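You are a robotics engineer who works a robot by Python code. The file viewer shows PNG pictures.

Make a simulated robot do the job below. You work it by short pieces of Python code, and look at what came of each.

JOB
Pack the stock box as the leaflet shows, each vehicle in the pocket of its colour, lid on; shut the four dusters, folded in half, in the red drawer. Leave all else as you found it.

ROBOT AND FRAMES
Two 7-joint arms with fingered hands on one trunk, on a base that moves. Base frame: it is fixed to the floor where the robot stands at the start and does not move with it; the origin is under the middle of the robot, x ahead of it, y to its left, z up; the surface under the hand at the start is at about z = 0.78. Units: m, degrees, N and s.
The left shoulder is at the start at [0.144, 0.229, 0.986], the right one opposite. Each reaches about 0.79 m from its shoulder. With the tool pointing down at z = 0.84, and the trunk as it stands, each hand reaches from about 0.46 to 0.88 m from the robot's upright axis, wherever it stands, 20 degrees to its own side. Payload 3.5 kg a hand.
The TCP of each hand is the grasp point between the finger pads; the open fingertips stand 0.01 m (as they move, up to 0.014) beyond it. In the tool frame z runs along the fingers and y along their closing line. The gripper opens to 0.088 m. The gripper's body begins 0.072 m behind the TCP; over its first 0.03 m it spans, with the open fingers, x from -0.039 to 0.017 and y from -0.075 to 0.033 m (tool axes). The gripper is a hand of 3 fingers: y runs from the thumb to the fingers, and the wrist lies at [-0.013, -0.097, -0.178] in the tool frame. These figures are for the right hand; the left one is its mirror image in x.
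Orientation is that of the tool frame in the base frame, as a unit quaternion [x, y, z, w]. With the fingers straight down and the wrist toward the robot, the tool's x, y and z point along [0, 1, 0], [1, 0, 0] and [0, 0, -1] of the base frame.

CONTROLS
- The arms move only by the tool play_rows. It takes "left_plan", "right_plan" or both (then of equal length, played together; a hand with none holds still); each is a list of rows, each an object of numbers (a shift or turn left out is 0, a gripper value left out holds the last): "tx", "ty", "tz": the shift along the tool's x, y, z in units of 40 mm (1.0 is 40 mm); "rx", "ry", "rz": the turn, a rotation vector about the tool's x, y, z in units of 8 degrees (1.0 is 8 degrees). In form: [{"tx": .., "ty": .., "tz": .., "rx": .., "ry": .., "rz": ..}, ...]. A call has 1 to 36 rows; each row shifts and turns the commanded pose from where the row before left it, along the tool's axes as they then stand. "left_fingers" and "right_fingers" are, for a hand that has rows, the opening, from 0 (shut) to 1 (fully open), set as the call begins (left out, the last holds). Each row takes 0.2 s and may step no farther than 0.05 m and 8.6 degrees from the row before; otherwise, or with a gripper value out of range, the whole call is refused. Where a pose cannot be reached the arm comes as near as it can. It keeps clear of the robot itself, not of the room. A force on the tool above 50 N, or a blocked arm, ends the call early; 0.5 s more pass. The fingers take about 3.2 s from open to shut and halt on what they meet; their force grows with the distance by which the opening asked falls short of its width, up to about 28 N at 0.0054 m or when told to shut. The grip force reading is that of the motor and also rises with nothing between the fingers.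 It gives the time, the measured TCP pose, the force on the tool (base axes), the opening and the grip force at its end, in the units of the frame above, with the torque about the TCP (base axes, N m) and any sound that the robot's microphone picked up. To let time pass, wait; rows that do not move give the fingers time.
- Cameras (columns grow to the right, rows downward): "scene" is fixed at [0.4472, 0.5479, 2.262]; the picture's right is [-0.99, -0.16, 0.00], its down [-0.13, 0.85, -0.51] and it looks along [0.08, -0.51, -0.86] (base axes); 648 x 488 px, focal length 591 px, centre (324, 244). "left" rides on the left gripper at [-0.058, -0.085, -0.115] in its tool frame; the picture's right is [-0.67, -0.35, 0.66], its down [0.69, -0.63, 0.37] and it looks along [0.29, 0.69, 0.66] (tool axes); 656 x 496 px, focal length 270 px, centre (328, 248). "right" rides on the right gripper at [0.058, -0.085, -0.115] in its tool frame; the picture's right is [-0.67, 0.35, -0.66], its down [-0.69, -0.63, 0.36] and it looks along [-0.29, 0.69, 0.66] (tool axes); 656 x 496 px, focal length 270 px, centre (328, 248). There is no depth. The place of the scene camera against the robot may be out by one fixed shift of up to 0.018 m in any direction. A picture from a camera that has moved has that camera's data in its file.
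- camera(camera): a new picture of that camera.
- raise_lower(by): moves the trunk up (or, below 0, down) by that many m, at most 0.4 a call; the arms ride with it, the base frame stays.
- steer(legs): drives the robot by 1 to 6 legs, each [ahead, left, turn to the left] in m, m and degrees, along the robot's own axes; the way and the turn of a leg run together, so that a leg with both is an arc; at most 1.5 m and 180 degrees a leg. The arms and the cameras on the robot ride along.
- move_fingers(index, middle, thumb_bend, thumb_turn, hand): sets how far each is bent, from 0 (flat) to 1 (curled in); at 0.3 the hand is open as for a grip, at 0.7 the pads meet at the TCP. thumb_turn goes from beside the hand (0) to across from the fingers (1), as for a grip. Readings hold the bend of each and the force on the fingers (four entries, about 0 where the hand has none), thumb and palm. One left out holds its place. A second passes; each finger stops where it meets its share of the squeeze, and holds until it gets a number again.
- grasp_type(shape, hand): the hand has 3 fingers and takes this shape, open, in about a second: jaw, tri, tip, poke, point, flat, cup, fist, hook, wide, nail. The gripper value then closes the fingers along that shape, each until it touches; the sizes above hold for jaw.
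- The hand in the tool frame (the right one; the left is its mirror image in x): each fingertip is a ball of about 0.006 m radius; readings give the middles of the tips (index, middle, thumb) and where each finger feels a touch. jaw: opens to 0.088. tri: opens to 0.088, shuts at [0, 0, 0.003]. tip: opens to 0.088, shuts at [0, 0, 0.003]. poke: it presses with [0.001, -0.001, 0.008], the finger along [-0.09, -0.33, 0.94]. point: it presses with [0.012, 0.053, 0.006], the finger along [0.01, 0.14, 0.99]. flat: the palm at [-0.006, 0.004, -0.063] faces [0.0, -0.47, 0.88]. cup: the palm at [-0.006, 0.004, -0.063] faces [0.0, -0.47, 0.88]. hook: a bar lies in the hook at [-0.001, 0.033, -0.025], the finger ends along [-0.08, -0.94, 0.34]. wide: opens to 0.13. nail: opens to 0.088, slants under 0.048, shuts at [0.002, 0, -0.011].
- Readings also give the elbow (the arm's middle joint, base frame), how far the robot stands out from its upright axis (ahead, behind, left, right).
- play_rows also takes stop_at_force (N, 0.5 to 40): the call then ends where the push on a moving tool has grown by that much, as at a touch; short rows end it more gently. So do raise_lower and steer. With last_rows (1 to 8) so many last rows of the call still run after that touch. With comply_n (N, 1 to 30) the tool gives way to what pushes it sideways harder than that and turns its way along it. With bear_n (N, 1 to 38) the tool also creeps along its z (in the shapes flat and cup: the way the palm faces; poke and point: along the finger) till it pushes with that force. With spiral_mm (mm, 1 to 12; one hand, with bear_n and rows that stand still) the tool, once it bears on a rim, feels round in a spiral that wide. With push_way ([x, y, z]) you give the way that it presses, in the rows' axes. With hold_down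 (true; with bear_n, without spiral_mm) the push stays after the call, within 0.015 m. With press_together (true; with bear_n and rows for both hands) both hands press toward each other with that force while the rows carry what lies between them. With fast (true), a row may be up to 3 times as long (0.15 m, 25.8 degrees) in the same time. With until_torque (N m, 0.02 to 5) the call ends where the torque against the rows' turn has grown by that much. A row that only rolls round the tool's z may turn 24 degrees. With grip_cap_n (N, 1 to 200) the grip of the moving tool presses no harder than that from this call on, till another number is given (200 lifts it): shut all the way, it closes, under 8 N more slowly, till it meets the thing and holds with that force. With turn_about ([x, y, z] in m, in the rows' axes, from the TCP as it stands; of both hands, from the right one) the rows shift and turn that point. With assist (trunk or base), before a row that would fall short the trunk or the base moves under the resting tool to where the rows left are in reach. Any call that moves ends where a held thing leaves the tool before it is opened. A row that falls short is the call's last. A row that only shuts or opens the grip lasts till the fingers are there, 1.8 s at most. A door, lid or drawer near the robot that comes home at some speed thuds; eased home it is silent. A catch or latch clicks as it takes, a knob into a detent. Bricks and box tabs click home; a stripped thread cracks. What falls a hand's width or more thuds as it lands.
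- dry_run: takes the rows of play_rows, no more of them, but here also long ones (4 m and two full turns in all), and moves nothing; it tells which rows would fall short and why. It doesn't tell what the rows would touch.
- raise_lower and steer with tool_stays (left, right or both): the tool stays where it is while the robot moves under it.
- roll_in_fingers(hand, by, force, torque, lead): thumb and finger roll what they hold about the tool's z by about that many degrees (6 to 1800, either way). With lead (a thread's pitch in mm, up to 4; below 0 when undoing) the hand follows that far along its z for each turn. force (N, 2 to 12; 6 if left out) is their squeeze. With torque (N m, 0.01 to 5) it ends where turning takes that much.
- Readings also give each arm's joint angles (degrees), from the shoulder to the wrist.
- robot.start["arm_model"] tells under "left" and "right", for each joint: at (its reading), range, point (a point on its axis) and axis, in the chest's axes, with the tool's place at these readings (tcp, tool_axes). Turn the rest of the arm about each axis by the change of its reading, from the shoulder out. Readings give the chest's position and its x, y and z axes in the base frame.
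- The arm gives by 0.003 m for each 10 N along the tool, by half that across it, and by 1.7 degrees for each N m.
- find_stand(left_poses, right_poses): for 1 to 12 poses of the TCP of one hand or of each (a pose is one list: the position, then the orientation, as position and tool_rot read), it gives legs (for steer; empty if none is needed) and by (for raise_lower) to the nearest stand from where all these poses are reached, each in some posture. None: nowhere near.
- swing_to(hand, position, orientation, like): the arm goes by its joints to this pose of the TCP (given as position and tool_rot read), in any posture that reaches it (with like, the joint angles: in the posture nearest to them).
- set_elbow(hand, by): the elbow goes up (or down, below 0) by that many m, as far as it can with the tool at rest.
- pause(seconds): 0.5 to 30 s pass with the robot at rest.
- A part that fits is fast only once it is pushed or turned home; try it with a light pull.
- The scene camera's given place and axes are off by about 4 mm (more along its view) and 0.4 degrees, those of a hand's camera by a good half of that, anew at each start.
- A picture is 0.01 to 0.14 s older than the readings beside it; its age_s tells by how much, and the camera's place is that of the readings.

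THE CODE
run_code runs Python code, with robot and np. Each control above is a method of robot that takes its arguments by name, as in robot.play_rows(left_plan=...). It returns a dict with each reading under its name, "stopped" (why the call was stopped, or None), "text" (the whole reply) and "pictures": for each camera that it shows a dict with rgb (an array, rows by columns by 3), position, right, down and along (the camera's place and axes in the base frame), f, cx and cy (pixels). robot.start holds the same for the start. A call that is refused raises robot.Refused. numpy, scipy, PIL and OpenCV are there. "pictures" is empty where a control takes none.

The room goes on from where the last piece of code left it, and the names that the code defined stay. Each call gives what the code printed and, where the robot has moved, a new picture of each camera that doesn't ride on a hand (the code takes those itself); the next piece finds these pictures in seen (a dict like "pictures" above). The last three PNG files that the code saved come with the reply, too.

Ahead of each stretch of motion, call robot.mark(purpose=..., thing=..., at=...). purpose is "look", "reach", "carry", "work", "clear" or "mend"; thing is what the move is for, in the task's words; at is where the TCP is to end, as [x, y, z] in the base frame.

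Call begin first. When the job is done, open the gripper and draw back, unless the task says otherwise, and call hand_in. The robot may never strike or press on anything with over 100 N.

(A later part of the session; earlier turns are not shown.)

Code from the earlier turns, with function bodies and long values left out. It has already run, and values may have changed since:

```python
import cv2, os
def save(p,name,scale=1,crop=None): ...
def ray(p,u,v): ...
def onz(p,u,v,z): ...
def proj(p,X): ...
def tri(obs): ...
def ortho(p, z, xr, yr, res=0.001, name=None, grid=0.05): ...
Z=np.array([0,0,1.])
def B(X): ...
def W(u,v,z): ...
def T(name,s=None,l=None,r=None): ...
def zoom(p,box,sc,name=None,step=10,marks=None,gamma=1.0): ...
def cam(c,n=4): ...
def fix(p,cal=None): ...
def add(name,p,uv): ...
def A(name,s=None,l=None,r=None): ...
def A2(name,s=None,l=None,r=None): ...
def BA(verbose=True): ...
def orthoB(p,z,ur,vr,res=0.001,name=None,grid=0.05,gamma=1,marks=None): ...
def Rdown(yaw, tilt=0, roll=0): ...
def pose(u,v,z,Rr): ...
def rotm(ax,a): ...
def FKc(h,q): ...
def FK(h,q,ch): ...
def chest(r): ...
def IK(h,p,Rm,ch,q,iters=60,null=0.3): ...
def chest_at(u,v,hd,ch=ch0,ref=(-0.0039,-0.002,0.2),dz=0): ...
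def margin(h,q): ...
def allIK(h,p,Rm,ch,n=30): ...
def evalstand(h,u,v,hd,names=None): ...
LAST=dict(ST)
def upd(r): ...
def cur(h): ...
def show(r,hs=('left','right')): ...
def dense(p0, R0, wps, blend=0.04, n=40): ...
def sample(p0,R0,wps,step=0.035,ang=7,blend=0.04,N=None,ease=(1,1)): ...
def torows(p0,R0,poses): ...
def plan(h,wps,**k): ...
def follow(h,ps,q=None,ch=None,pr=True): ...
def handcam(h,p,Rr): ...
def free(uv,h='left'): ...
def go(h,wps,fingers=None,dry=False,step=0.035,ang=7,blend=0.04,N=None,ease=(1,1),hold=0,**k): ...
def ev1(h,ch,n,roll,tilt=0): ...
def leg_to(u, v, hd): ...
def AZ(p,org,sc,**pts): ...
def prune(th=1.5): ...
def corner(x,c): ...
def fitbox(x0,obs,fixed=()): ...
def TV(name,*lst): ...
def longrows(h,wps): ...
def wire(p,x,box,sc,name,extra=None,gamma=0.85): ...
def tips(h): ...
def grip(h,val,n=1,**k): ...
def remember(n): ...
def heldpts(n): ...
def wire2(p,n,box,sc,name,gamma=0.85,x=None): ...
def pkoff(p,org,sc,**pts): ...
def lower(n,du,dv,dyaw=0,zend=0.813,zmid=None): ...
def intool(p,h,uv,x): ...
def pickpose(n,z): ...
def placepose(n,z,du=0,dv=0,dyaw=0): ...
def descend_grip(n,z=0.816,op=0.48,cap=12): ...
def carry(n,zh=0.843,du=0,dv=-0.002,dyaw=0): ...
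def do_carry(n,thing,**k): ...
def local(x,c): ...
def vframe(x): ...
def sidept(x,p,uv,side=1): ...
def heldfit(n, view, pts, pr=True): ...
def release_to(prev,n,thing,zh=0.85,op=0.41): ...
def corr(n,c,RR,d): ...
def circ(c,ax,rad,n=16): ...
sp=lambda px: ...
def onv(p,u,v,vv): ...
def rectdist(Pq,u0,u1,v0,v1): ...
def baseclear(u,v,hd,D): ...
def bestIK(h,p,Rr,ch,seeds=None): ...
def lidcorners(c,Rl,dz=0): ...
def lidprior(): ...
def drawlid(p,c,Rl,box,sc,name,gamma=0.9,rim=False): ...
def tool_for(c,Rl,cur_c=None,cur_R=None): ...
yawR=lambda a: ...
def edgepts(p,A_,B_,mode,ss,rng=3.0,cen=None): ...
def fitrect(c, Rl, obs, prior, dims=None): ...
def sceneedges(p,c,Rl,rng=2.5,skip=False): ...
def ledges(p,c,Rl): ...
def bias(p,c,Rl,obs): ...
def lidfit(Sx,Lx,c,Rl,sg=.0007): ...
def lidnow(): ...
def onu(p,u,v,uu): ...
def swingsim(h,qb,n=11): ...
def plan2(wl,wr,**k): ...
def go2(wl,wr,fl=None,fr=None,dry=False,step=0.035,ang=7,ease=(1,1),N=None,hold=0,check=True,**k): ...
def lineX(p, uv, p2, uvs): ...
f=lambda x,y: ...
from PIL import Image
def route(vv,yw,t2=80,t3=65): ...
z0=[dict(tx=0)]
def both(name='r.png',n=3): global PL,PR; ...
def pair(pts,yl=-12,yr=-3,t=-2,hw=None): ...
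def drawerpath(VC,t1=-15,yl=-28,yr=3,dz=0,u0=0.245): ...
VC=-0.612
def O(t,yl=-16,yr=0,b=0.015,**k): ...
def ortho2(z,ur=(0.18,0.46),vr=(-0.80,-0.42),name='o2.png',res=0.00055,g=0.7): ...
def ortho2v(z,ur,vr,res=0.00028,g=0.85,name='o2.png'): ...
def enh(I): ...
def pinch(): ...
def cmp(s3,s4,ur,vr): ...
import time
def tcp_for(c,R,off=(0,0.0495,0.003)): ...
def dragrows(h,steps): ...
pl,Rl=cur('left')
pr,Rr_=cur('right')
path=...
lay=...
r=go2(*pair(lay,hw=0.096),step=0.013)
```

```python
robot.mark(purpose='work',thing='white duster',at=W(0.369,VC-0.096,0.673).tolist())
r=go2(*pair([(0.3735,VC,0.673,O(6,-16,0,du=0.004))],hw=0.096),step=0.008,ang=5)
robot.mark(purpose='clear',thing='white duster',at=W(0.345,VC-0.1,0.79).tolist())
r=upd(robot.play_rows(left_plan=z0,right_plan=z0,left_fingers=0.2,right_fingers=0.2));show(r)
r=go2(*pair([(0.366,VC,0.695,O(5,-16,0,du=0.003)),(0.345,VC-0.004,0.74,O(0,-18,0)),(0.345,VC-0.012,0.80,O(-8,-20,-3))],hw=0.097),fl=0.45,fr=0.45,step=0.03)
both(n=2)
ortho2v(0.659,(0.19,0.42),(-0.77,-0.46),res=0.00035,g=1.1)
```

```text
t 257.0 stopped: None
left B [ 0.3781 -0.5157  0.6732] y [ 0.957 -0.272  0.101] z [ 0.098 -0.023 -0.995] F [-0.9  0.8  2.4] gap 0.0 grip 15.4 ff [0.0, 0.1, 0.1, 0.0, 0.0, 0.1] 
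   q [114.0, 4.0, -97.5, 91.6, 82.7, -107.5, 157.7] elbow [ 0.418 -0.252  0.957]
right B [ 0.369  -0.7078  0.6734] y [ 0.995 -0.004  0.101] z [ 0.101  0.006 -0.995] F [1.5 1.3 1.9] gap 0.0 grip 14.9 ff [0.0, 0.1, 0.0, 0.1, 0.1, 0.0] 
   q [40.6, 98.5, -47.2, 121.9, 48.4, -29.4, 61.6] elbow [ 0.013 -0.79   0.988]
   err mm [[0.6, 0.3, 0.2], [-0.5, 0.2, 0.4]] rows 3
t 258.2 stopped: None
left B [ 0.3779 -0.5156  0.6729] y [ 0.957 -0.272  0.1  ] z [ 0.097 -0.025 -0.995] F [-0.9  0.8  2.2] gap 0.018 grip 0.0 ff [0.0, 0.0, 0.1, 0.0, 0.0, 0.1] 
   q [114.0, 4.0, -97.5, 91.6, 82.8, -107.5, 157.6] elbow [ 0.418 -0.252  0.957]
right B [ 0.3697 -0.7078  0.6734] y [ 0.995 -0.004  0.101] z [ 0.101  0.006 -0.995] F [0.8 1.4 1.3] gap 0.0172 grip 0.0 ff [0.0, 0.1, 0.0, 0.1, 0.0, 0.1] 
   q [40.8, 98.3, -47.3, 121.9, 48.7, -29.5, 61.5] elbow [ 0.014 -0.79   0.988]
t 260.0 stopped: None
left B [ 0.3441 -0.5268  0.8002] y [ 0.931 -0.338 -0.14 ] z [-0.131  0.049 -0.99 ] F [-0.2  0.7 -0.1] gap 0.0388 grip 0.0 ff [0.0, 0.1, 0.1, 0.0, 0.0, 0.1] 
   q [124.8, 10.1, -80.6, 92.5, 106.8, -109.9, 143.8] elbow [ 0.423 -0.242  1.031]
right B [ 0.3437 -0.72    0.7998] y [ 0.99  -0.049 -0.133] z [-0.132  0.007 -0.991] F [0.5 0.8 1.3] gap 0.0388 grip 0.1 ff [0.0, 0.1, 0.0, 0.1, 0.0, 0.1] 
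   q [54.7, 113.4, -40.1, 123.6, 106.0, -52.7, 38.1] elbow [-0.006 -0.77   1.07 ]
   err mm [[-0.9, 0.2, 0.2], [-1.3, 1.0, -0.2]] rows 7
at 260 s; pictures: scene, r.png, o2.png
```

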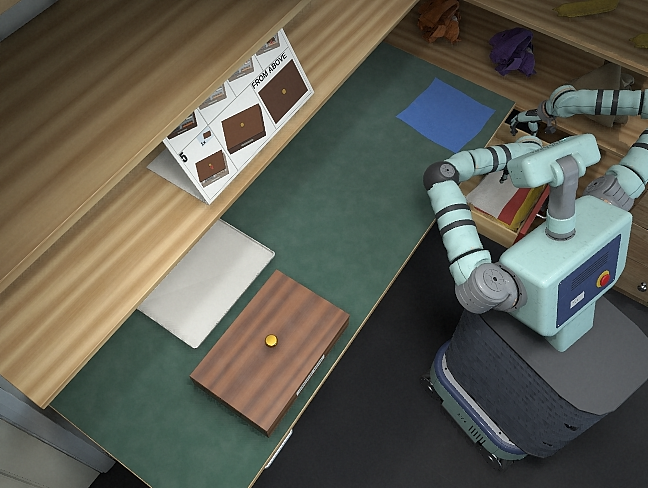

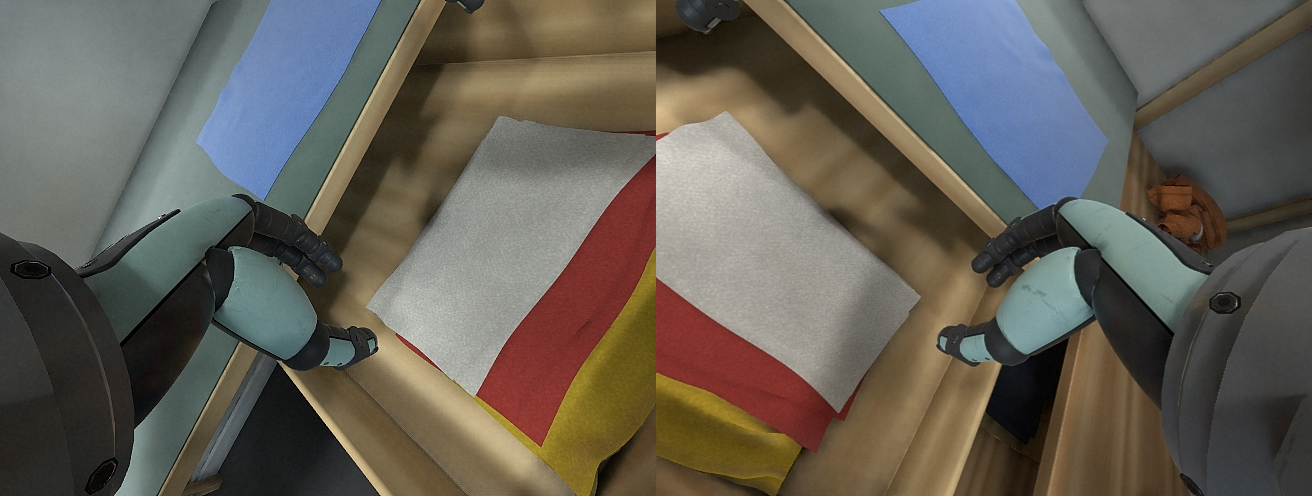

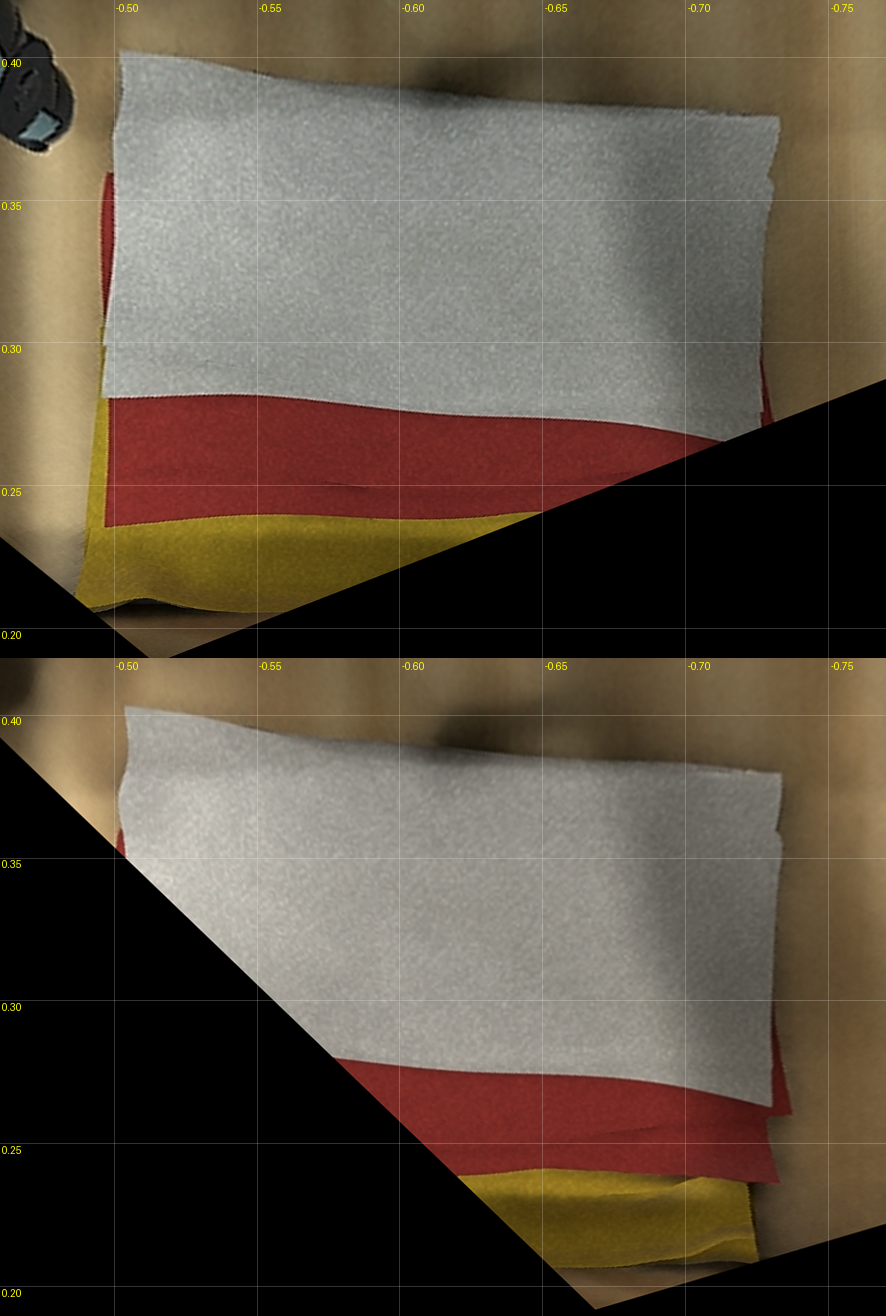

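```python
def enh(I,k=8):
    I=np.array(I).astype(float);g=cv2.GaussianBlur(I.mean(2),(0,0),sigmaX=10,sigmaY=1.5);b=cv2.GaussianBlur(g,(0,0),sigmaX=10,sigmaY=12);return np.clip(128+(g-b)*k,0,255).astype(np.uint8)
I1=orthoB(PL,0.659,(0.25,0.33),(-0.75,-0.48),0.00025,grid=0);I2=orthoB(PR,0.659,(0.25,0.33),(-0.75,-0.48),0.00025,grid=0)
Image.fromarray(np.vstack([enh(I1,12),np.array(I1.convert('L')),enh(I2,12),np.array(I2.convert('L'))])).save('z.png')
s3=cam('scene',6);orthoB(s3,0.7805,(0.44,0.76),(-0.85,-0.50),0.0005,'o.png')
```

```text
at 260 s; pictures: z.png, o.png
```

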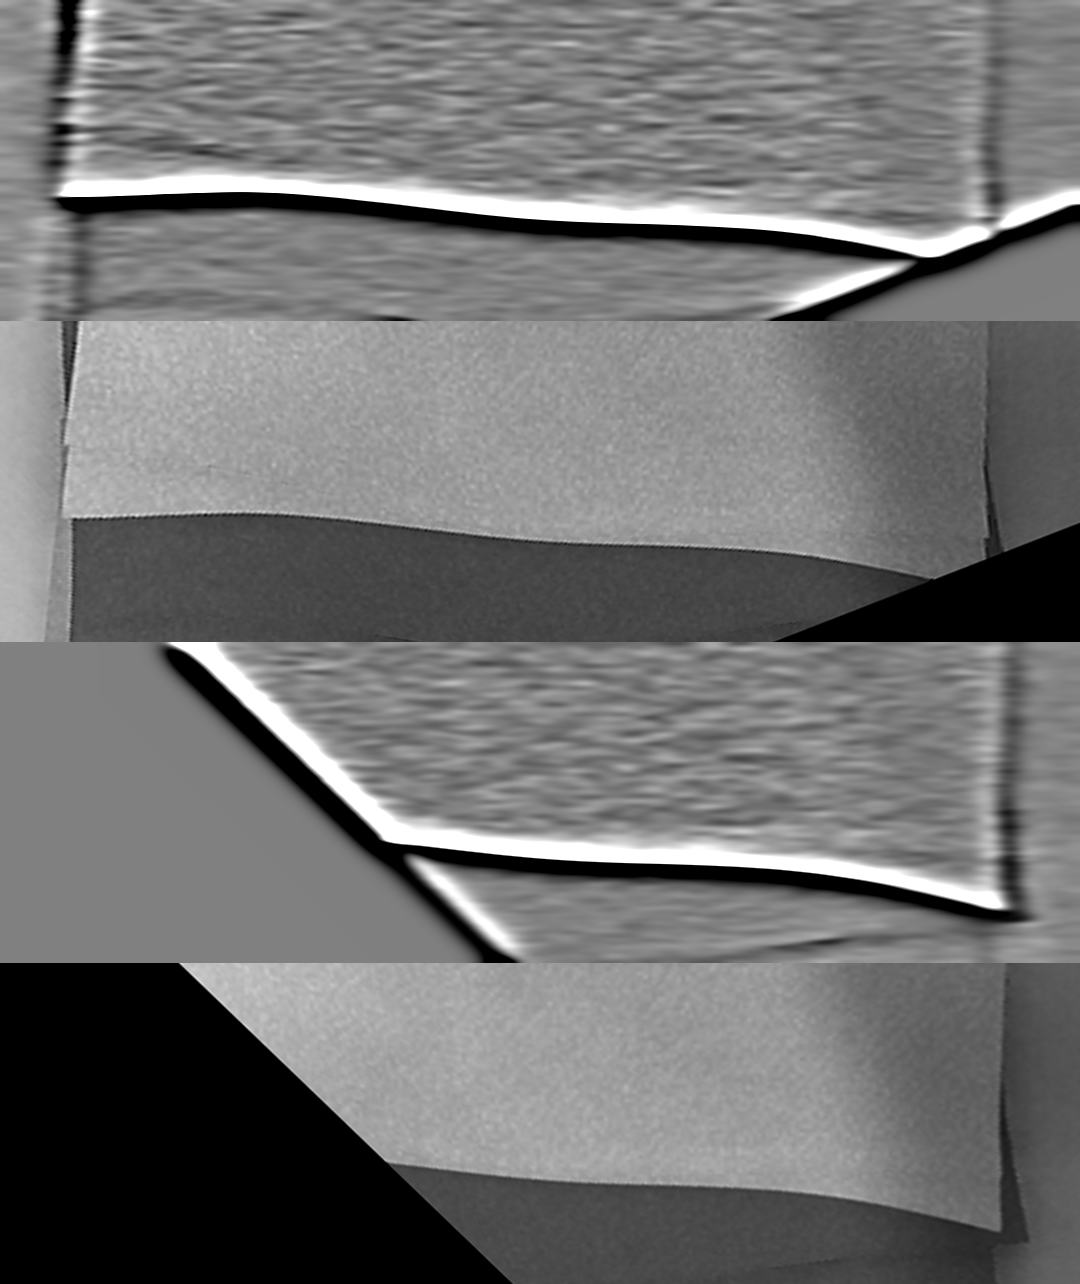

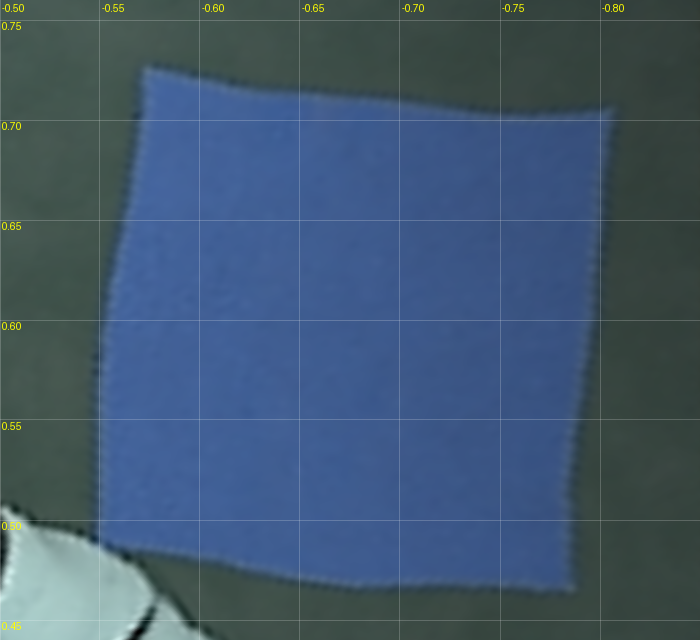

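```python
def bluepath(yl):
    RL=Rdown(yl,1.2);RR=Rdown(-6,0.9)
    wl=[(W(0.39,-0.535,0.84),Rdown(-20,-5),0.04),(W(0.585,-0.575,0.83),RL,0.025),(W(0.612,-0.577,0.796),RL)]
    wr=[(W(0.385,-0.73,0.84),Rdown(-4,-5),0.04),(W(0.57,-0.769,0.83),RR,0.025),(W(0.595,-0.772,0.796),RR)]
    return wl,wr
for yl in (-17,-25):
    a,pa,b,pb=plan2(*bluepath(yl),step=0.035)
    up=[dict(tz=0.15),dict(tz=-1),dict(tz=-1),dict(tz=-1,ty=-0.5)]
    print(yl,robot.dry_run(left_plan=a+up,right_plan=b+up)['text'].split('\n')[0][:250])
    o=follow('left',pa,pr=False);print(o[-1][0].round(),o[-1][1])
```

```text
-17 left hand would fall short: row 13, 14 (row 13: the arm would meet the robot's body; short by 0.02 m and 0.0 degrees; another posture of the arm reaches the last pose; with assist the robot looks for a place from which the rows are in reach)
[117.  -1. -73.  26.  80. -80.  83.] 4.335204120835419e-14
-25 every row is in reach
[115.   3. -71.  34.  78. -77.  76.] 2.5438405243138006e-16
at 260 s; pictures: scene
```

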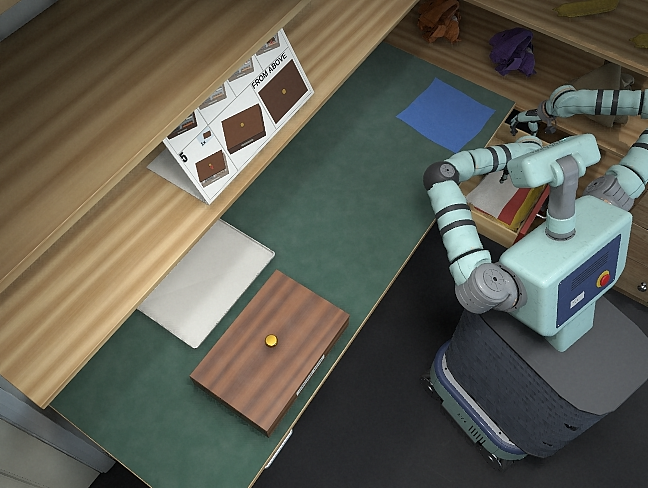

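```python
robot.mark(purpose='reach',thing='blue duster',at=W(0.595,-0.772,0.796).tolist())
r=go2(*bluepath(-24),fl=0.5,fr=0.5,step=0.035)
for h in ('left','right'):print(LAST[h+'_fingertips'],[B(t).round(4) for t in tips(h)])
both(n=2);s3=cam('scene',4)
ortho2(0.7805,(0.44,0.76),(-0.85,-0.50),res=0.0006,g=1)
```

```text
t 263.3 stopped: None
left B [ 0.612  -0.5782  0.7957] y [ 0.913 -0.407  0.022] z [ 0.021 -0.007 -1.   ] F [-0.5  1.1 -0.3] gap 0.0428 grip 0.1 ff [0.1, 0.0, 0.0, 0.0, 0.0, 0.0] 
   q [114.9, 4.1, -71.4, 36.5, 78.0, -79.1, 79.5] elbow [ 0.416 -0.255  0.976]
right B [ 0.5956 -0.7738  0.795 ] y [ 0.994 -0.11   0.008] z [ 0.008 -0.003 -1.   ] F [1.4 0.6 0.5] gap 0.0428 grip 0.0 ff [0.0, 0.0, 0.1, 0.0, 0.0, 0.0] 
   q [82.8, 61.3, -41.8, 65.0, 91.4, -73.8, 27.2] elbow [ 0.209 -0.742  0.934]
   err mm [[0.0, -1.2, -0.3], [0.6, -1.8, -1.0]] rows 11
[[-0.005, 0.0276, 0.0025], [0.0085, 0.0284, 0.0029], [-0.0001, -0.0275, 0.0038]] [array([ 0.6352, -0.5941,  0.7938]), array([ 0.6415, -0.5821,  0.7935]), array([ 0.5869, -0.5671,  0.7913])]
[[0.005, 0.0292, 0.003], [-0.0092, 0.0286, 0.0048], [0.0004, -0.0291, 0.0031]] [array([ 0.6252, -0.772 ,  0.7922]), array([ 0.6231, -0.7861,  0.7904]), array([ 0.5668, -0.7702,  0.7917])]
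at 263 s; pictures: scene, r.png, o2.png
```

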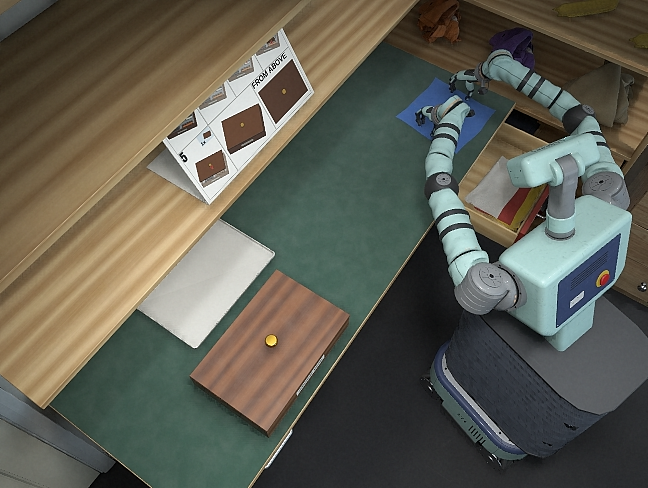

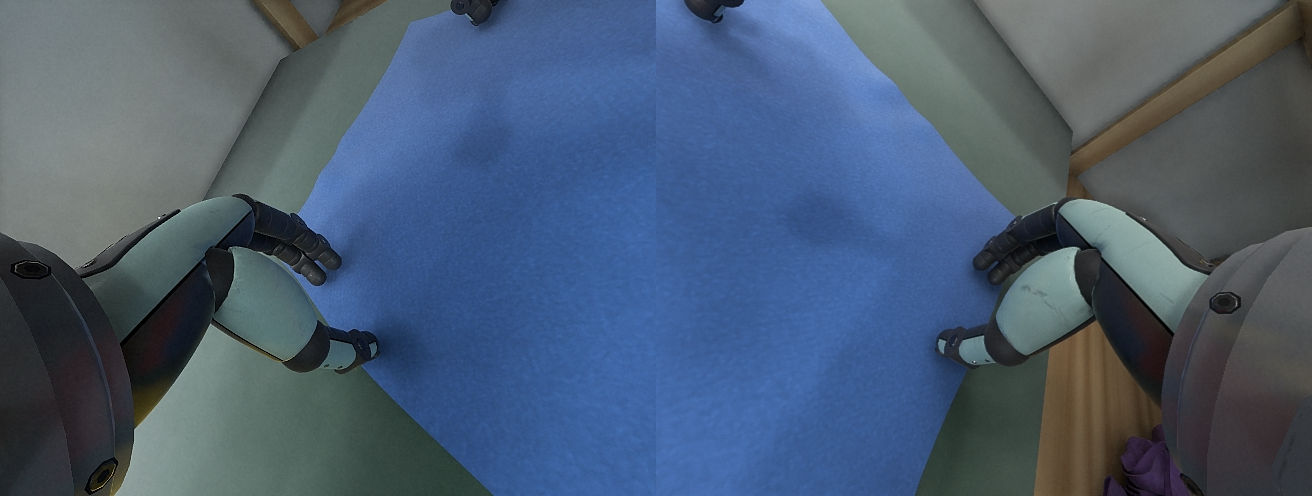

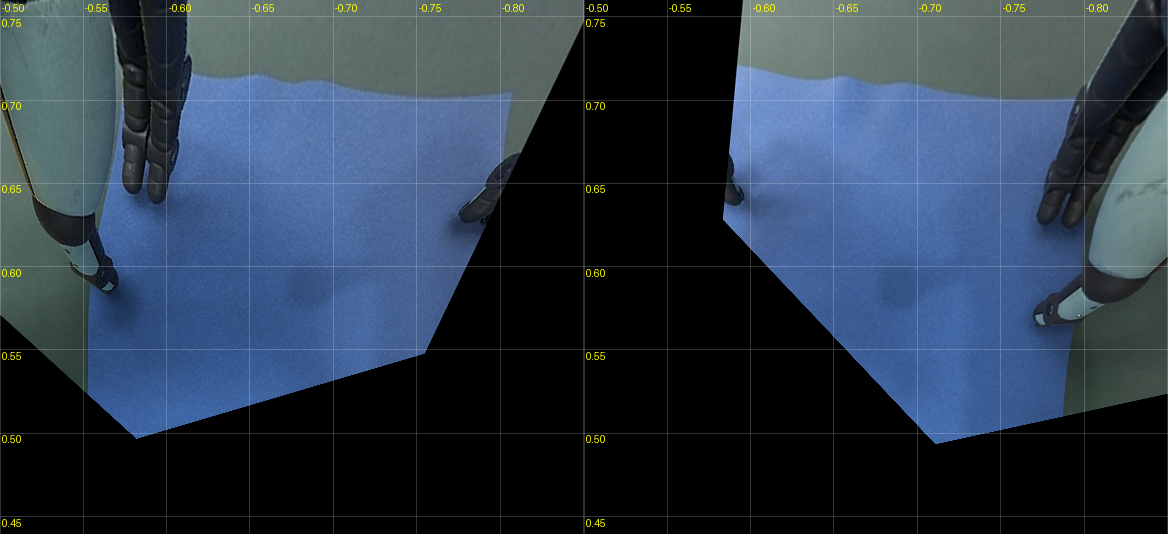

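```python
robot.mark(purpose='work',thing='blue duster',at=W(0.595,-0.773,0.79).tolist())
a=torows(*cur('left'),[(W(0.612,-0.5782,0.7918),Rdown(-24,0.5))])
b=torows(*cur('right'),[(W(0.5955,-0.773,0.7912),Rdown(-6.3,1.0))])
r=upd(robot.play_rows(left_plan=a+z0*4,right_plan=b+z0*4,bear_n=7));show(r)
for h in ('left','right'):print(LAST[h+'_fingertips'],[B(t).round(4) for t in tips(h)])
r=upd(robot.play_rows(left_plan=z0*1,right_plan=z0*1,left_fingers=0,right_fingers=0,bear_n=6,grip_cap_n=15));show(r)
for h in ('left','right'):print(LAST[h+'_fingertips'])
both(n=2)
s4=cam('scene',4)
cmp(s3,s4,(0.44,0.76),(-0.86,-0.50))
ortho2(0.7805,(0.44,0.76),(-0.85,-0.50),res=0.0006,g=1)
```

```text
t 264.8 stopped: None
left B [ 0.6112 -0.5779  0.7908] y [ 0.913 -0.407  0.008] z [ 0.007 -0.004 -1.   ] F [ 1.2 -1.9  7.9] gap 0.044 grip 0.0 ff [0.0, 0.0, 0.1, 0.1, 0.1, 0.0] 
   q [114.6, 2.8, -71.0, 33.6, 78.2, -78.1, 77.4] elbow [ 0.411 -0.26   0.973]
right B [ 0.5948 -0.7726  0.7899] y [ 0.994 -0.11   0.015] z [ 0.015 -0.003 -1.   ] F [1.9 1.  8.6] gap 0.0432 grip 0.1 ff [0.1, 0.0, 0.0, 0.1, 0.1, 0.1] 
   q [81.9, 61.0, -41.7, 65.0, 90.6, -72.5, 26.8] elbow [ 0.208 -0.743  0.93 ]
[[-0.005, 0.0276, 0.0025], [0.0085, 0.0284, 0.0029], [-0.0004, -0.0286, 0.0024]] [array([ 0.6344, -0.5938,  0.7885]), array([ 0.6406, -0.5818,  0.7881]), array([ 0.5849, -0.5667,  0.7882])]
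[[0.005, 0.0292, 0.003], [-0.0087, 0.0276, 0.0027], [-0.0011, -0.0279, 0.0021]] [array([ 0.6244, -0.7709,  0.7873]), array([ 0.6213, -0.7843,  0.7876]), array([ 0.5669, -0.7707,  0.7874])]
t 267.5 stopped: None
left B [ 0.6109 -0.5778  0.79  ] y [ 0.913 -0.407  0.007] z [ 0.006 -0.006 -1.   ] F [-2.2  1.9  4.9] gap 0.0032 grip 14.6 ff [0.1, 0.0, 0.1, 0.0, 0.1, 0.0] 
   q [114.5, 3.1, -70.9, 34.3, 78.2, -78.5, 77.9] elbow [ 0.413 -0.258  0.973]
right B [ 0.5946 -0.7728  0.7894] y [ 0.994 -0.11   0.021] z [ 0.021 -0.005 -1.   ] F [0.4 1.2 4.1] gap 0.0008 grip 15.0 ff [0.0, 0.0, 0.1, 0.0, 0.1, 0.0] 
   q [81.7, 61.3, -41.7, 65.6, 90.4, -72.3, 27.0] elbow [ 0.207 -0.743  0.93 ]
[[-0.0044, -0.0021, 0.0014], [0.0076, -0.0032, 0.0011], [0.0006, -0.0133, 0.0009]]
[[0.0036, -0.0042, 0.0007], [-0.0095, -0.006, 0.0014], [0.0007, -0.0161, 0.0019]]
at 268 s; pictures: scene, r.png, o.png, o2.png
```

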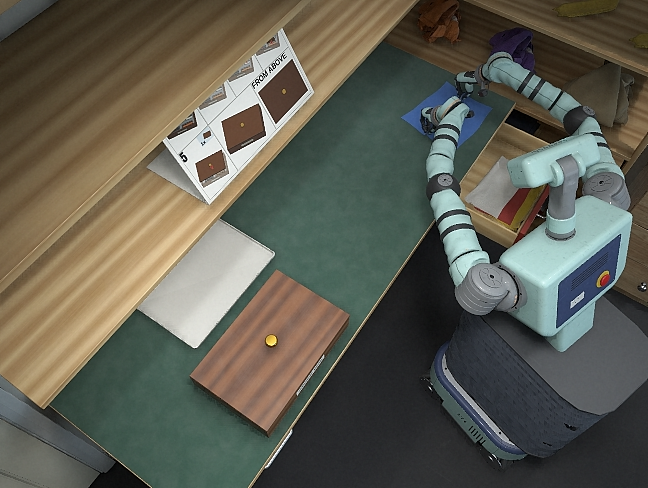

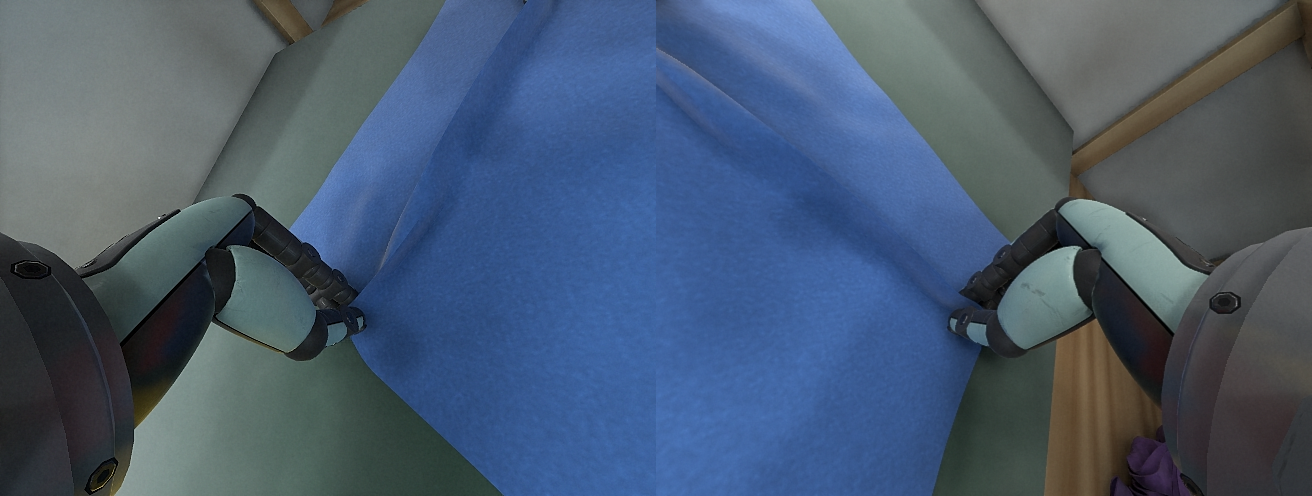

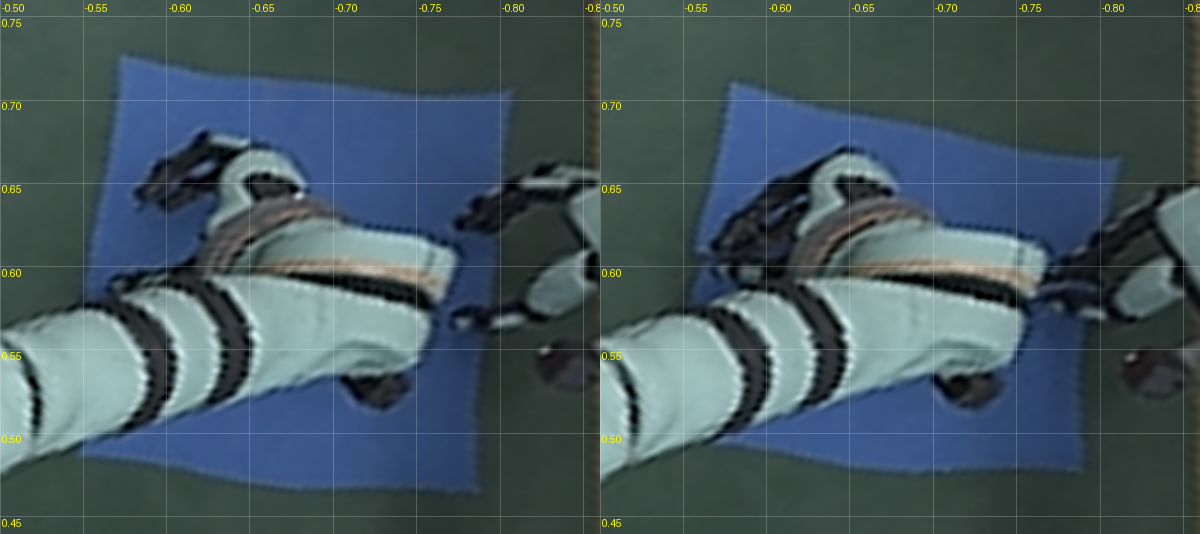

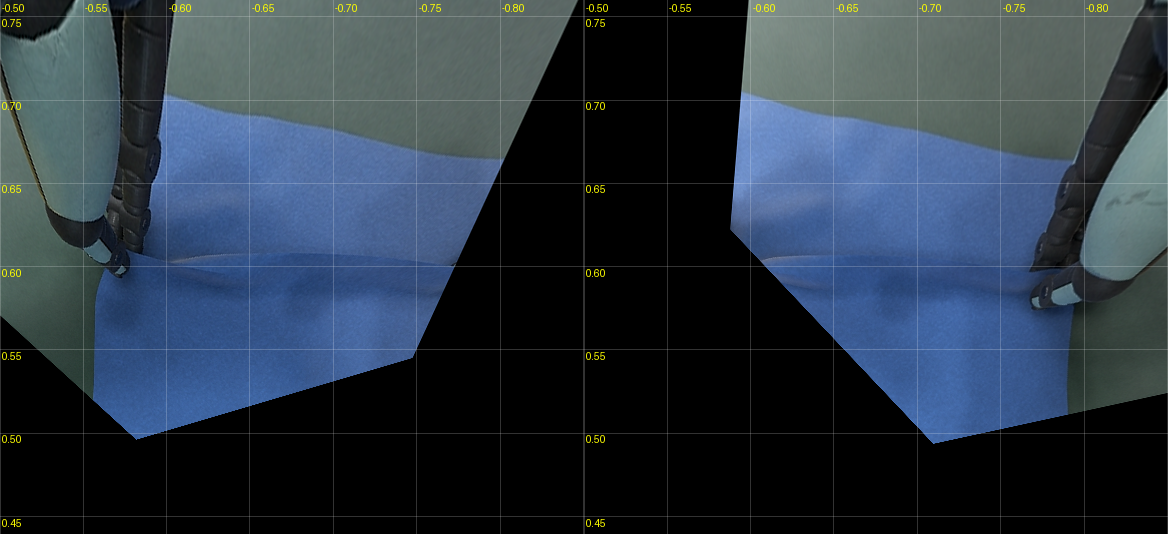

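```python
robot.mark(purpose='carry',thing='blue duster',at=W(0.595,-0.773,0.83).tolist())
pl,Rl=cur('left');pr,Rr_=cur('right')
r=go2([(pl+0.042*Z,Rl)],[(pr+0.042*Z,Rr_)],step=0.014)
both(n=2)
ortho2(0.7805,(0.45,0.75),(-0.85,-0.50),res=0.0005,g=1)
for h in ('left','right'):print([B(t).round(4) for t in tips(h)])
```

```text
t 269.7 stopped: None
left B [ 0.6121 -0.5775  0.8303] y [ 0.913 -0.407  0.008] z [ 0.007 -0.004 -1.   ] F [-1.2 -0.5 -0.2] gap 0.0 grip 14.5 ff [0.0, 0.0, 0.0, 0.0, 0.0, 0.1] 
   q [117.8, 4.4, -67.9, 35.0, 80.6, -83.1, 77.7] elbow [ 0.414 -0.257  0.993]
right B [ 0.5952 -0.7725  0.8287] y [ 0.994 -0.11   0.021] z [ 0.021 -0.005 -1.   ] F [-0.5 -0.5 -1.5] gap 0.0 grip 15.0 ff [0.1, 0.1, 0.0, 0.0, 0.1, 0.0] 
   q [85.5, 62.5, -41.0, 65.9, 93.3, -77.6, 28.9] elbow [ 0.21  -0.744  0.948]
   err mm [[1.2, 0.2, -1.7], [0.6, 0.3, -2.7]] rows 5
[array([ 0.6085, -0.581 ,  0.8276]), array([ 0.6122, -0.5668,  0.8284]), array([ 0.6   , -0.5736,  0.8285])]
[array([ 0.5933, -0.7679,  0.8273]), array([ 0.5883, -0.7806,  0.8278]), array([ 0.5801, -0.771 ,  0.8259])]
at 270 s; pictures: scene, r.png, o2.png
```

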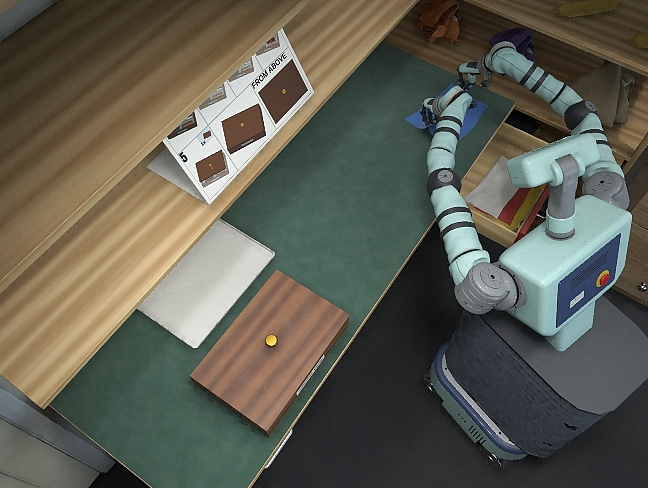

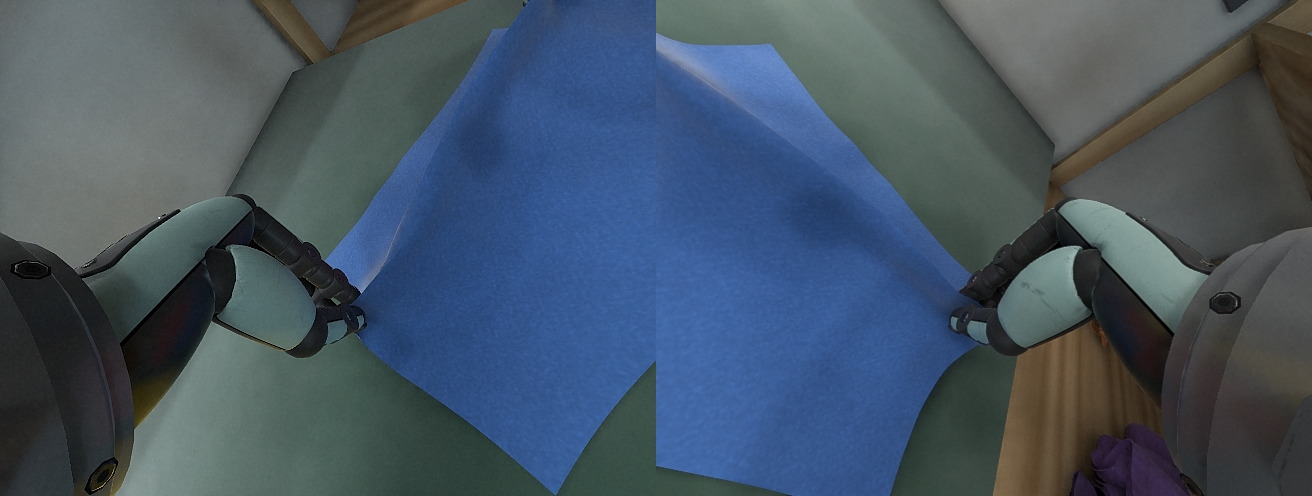

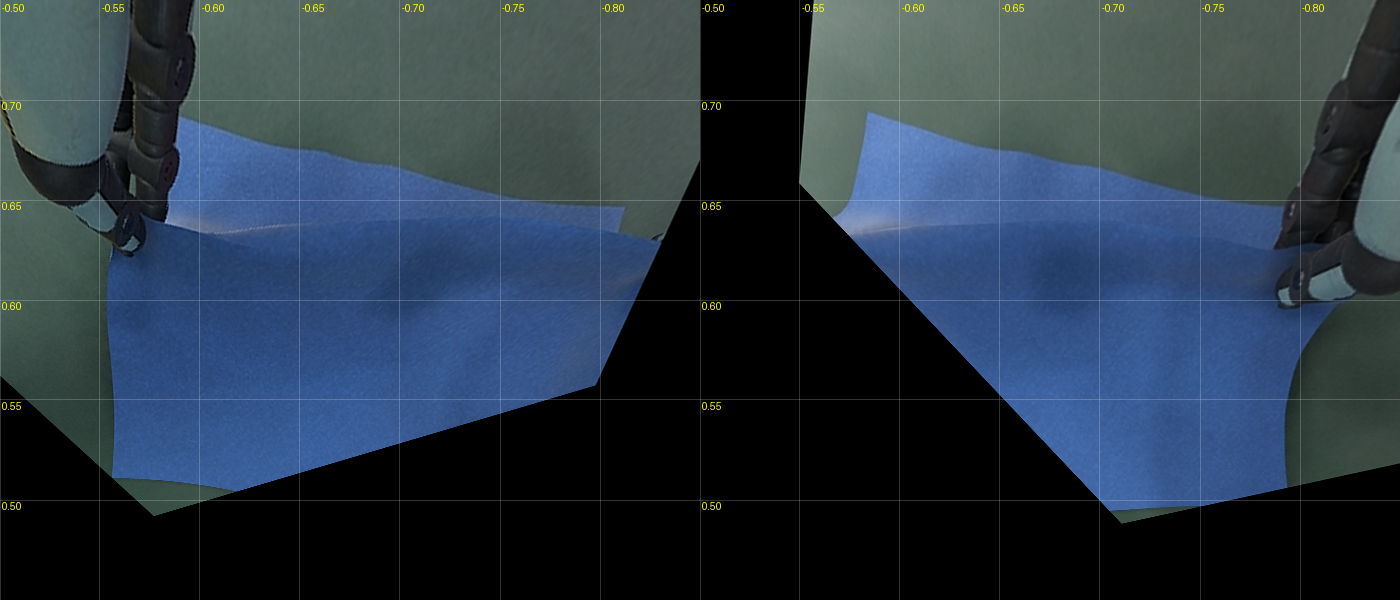

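```python
robot.mark(purpose='carry',thing='blue duster',at=W(0.388,VC-0.0965,0.808).tolist())
path=[(0.592,-0.673,0.92,O(0,-24,-5,0.04,du=0.007)),(0.42,-0.625,0.925,O(-10,-22,0,0.04)),(0.388,VC,0.87,O(-18,-20,0,0.03)),(0.388,VC,0.808,O(-20,-20,0))]
r=go2(*pair(path,hw=0.0965),step=0.028)
if r is not None:
    both(n=1);time.sleep(0.8);both(n=1)
    ortho2v(0.675,(0.28,0.46),(-0.77,-0.46))
```

```text
t 274.0 stopped: None
left B [ 0.3883 -0.5155  0.8081] y [ 0.884 -0.324 -0.337] z [-0.317  0.115 -0.941] F [-1.3 -0.1  0.5] gap 0.0 grip 15.3 ff [0.0, 0.0, 0.1, 0.0, 0.1, 0.1] 
   q [117.5, 14.8, -72.9, 84.9, 113.0, -112.5, 129.8] elbow [ 0.447 -0.215  1.004]
right B [ 0.3873 -0.7085  0.8076] y [ 0.941  0.001 -0.337] z [-0.337  0.002 -0.941] F [1.5 0.  0.3] gap 0.0 grip 15.0 ff [0.0, 0.0, 0.0, 0.0, 0.0, 0.0] 
   q [71.2, 91.5, -42.2, 109.8, 116.9, -90.2, 47.4] elbow [ 0.074 -0.79   0.998]
   err mm [[0.3, 0.0, 0.1], [-0.7, 0.0, -0.4]] rows 16
at 274 s; pictures: scene, r.png, o2.png
```

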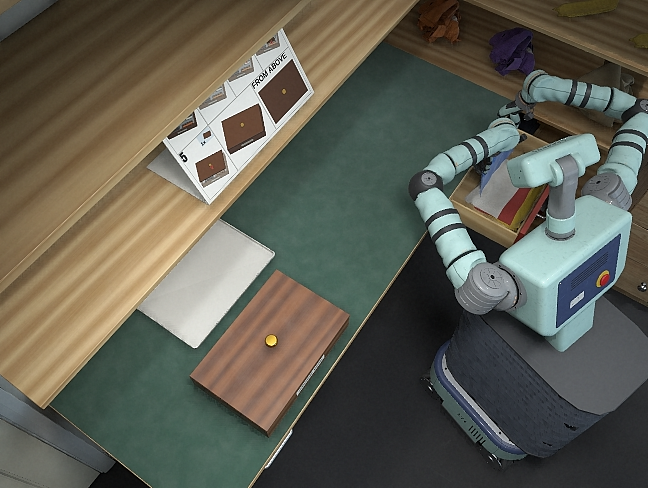

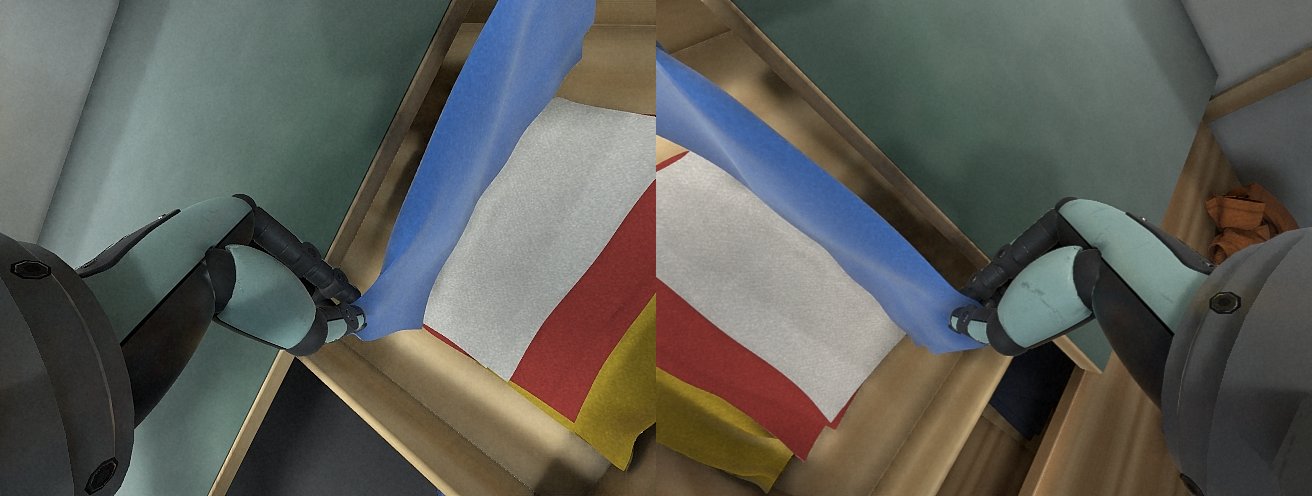

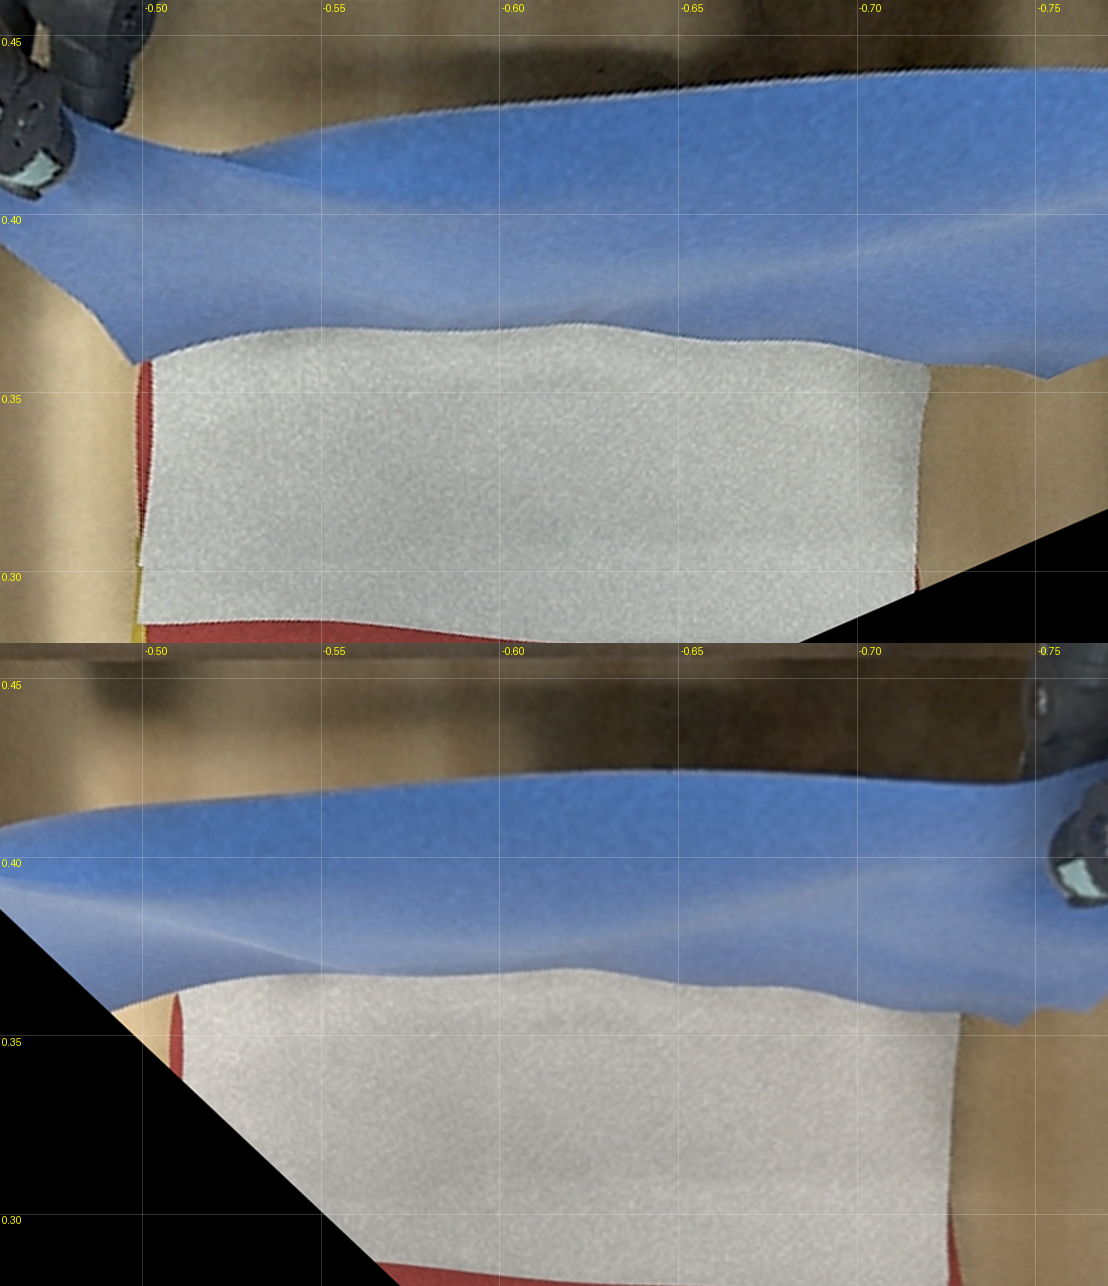

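```python
X,e=tri([(PL,581,58),(PR,279,354)]);print(B(X),e)
robot.mark(purpose='work',thing='blue duster',at=W(0.318,VC-0.096,0.702).tolist())
def LR(ul,ur,z,t,yl=-20,yr=0,b=0.006):return ((ul+ur)/2,VC,z,O(t,yl,yr,b,du=(ul-ur)/2))
lay=[LR(0.386,0.386,0.785,-18),LR(0.346,0.349,0.766,-16),LR(0.339,0.365,0.746,-15,-17,3),LR(0.291,0.319,0.702,-20,-17,5)]
r=go2(*pair(lay,hw=0.0957),step=0.014)
both(n=2)
ortho2v(0.661,(0.23,0.42),(-0.77,-0.46),res=0.0003,g=0.9)
```

```text
[ 0.3586 -0.781   0.6416] [[-3.9, 0.1], [-1.3, 2.3]]
t 277.6 stopped: None
left B [ 0.2904 -0.5168  0.7027] y [ 0.898 -0.272 -0.345] z [-0.331  0.099 -0.938] F [0.4 1.  0.1] gap 0.0 grip 15.1 ff [0.1, 0.0, 0.0, 0.1, 0.0, 0.0] 
   q [111.2, 3.2, -83.0, 89.6, 102.9, -106.9, 147.0] elbow [ 0.415 -0.253  0.95 ]
right B [ 0.3181 -0.708   0.7019] y [ 0.936  0.084 -0.342] z [-0.341 -0.031 -0.94 ] F [-0.1 -0.3  1.4] gap 0.0 grip 15.0 ff [0.1, 0.0, 0.0, 0.1, 0.0, 0.0] 
   q [49.8, 99.2, -43.8, 120.3, 100.2, -63.5, 35.8] elbow [ 0.024 -0.79   1.002]
   err mm [[-0.6, -0.5, 0.7], [-0.9, -0.3, -0.1]] rows 13
at 278 s; pictures: scene, r.png, o2.png
```

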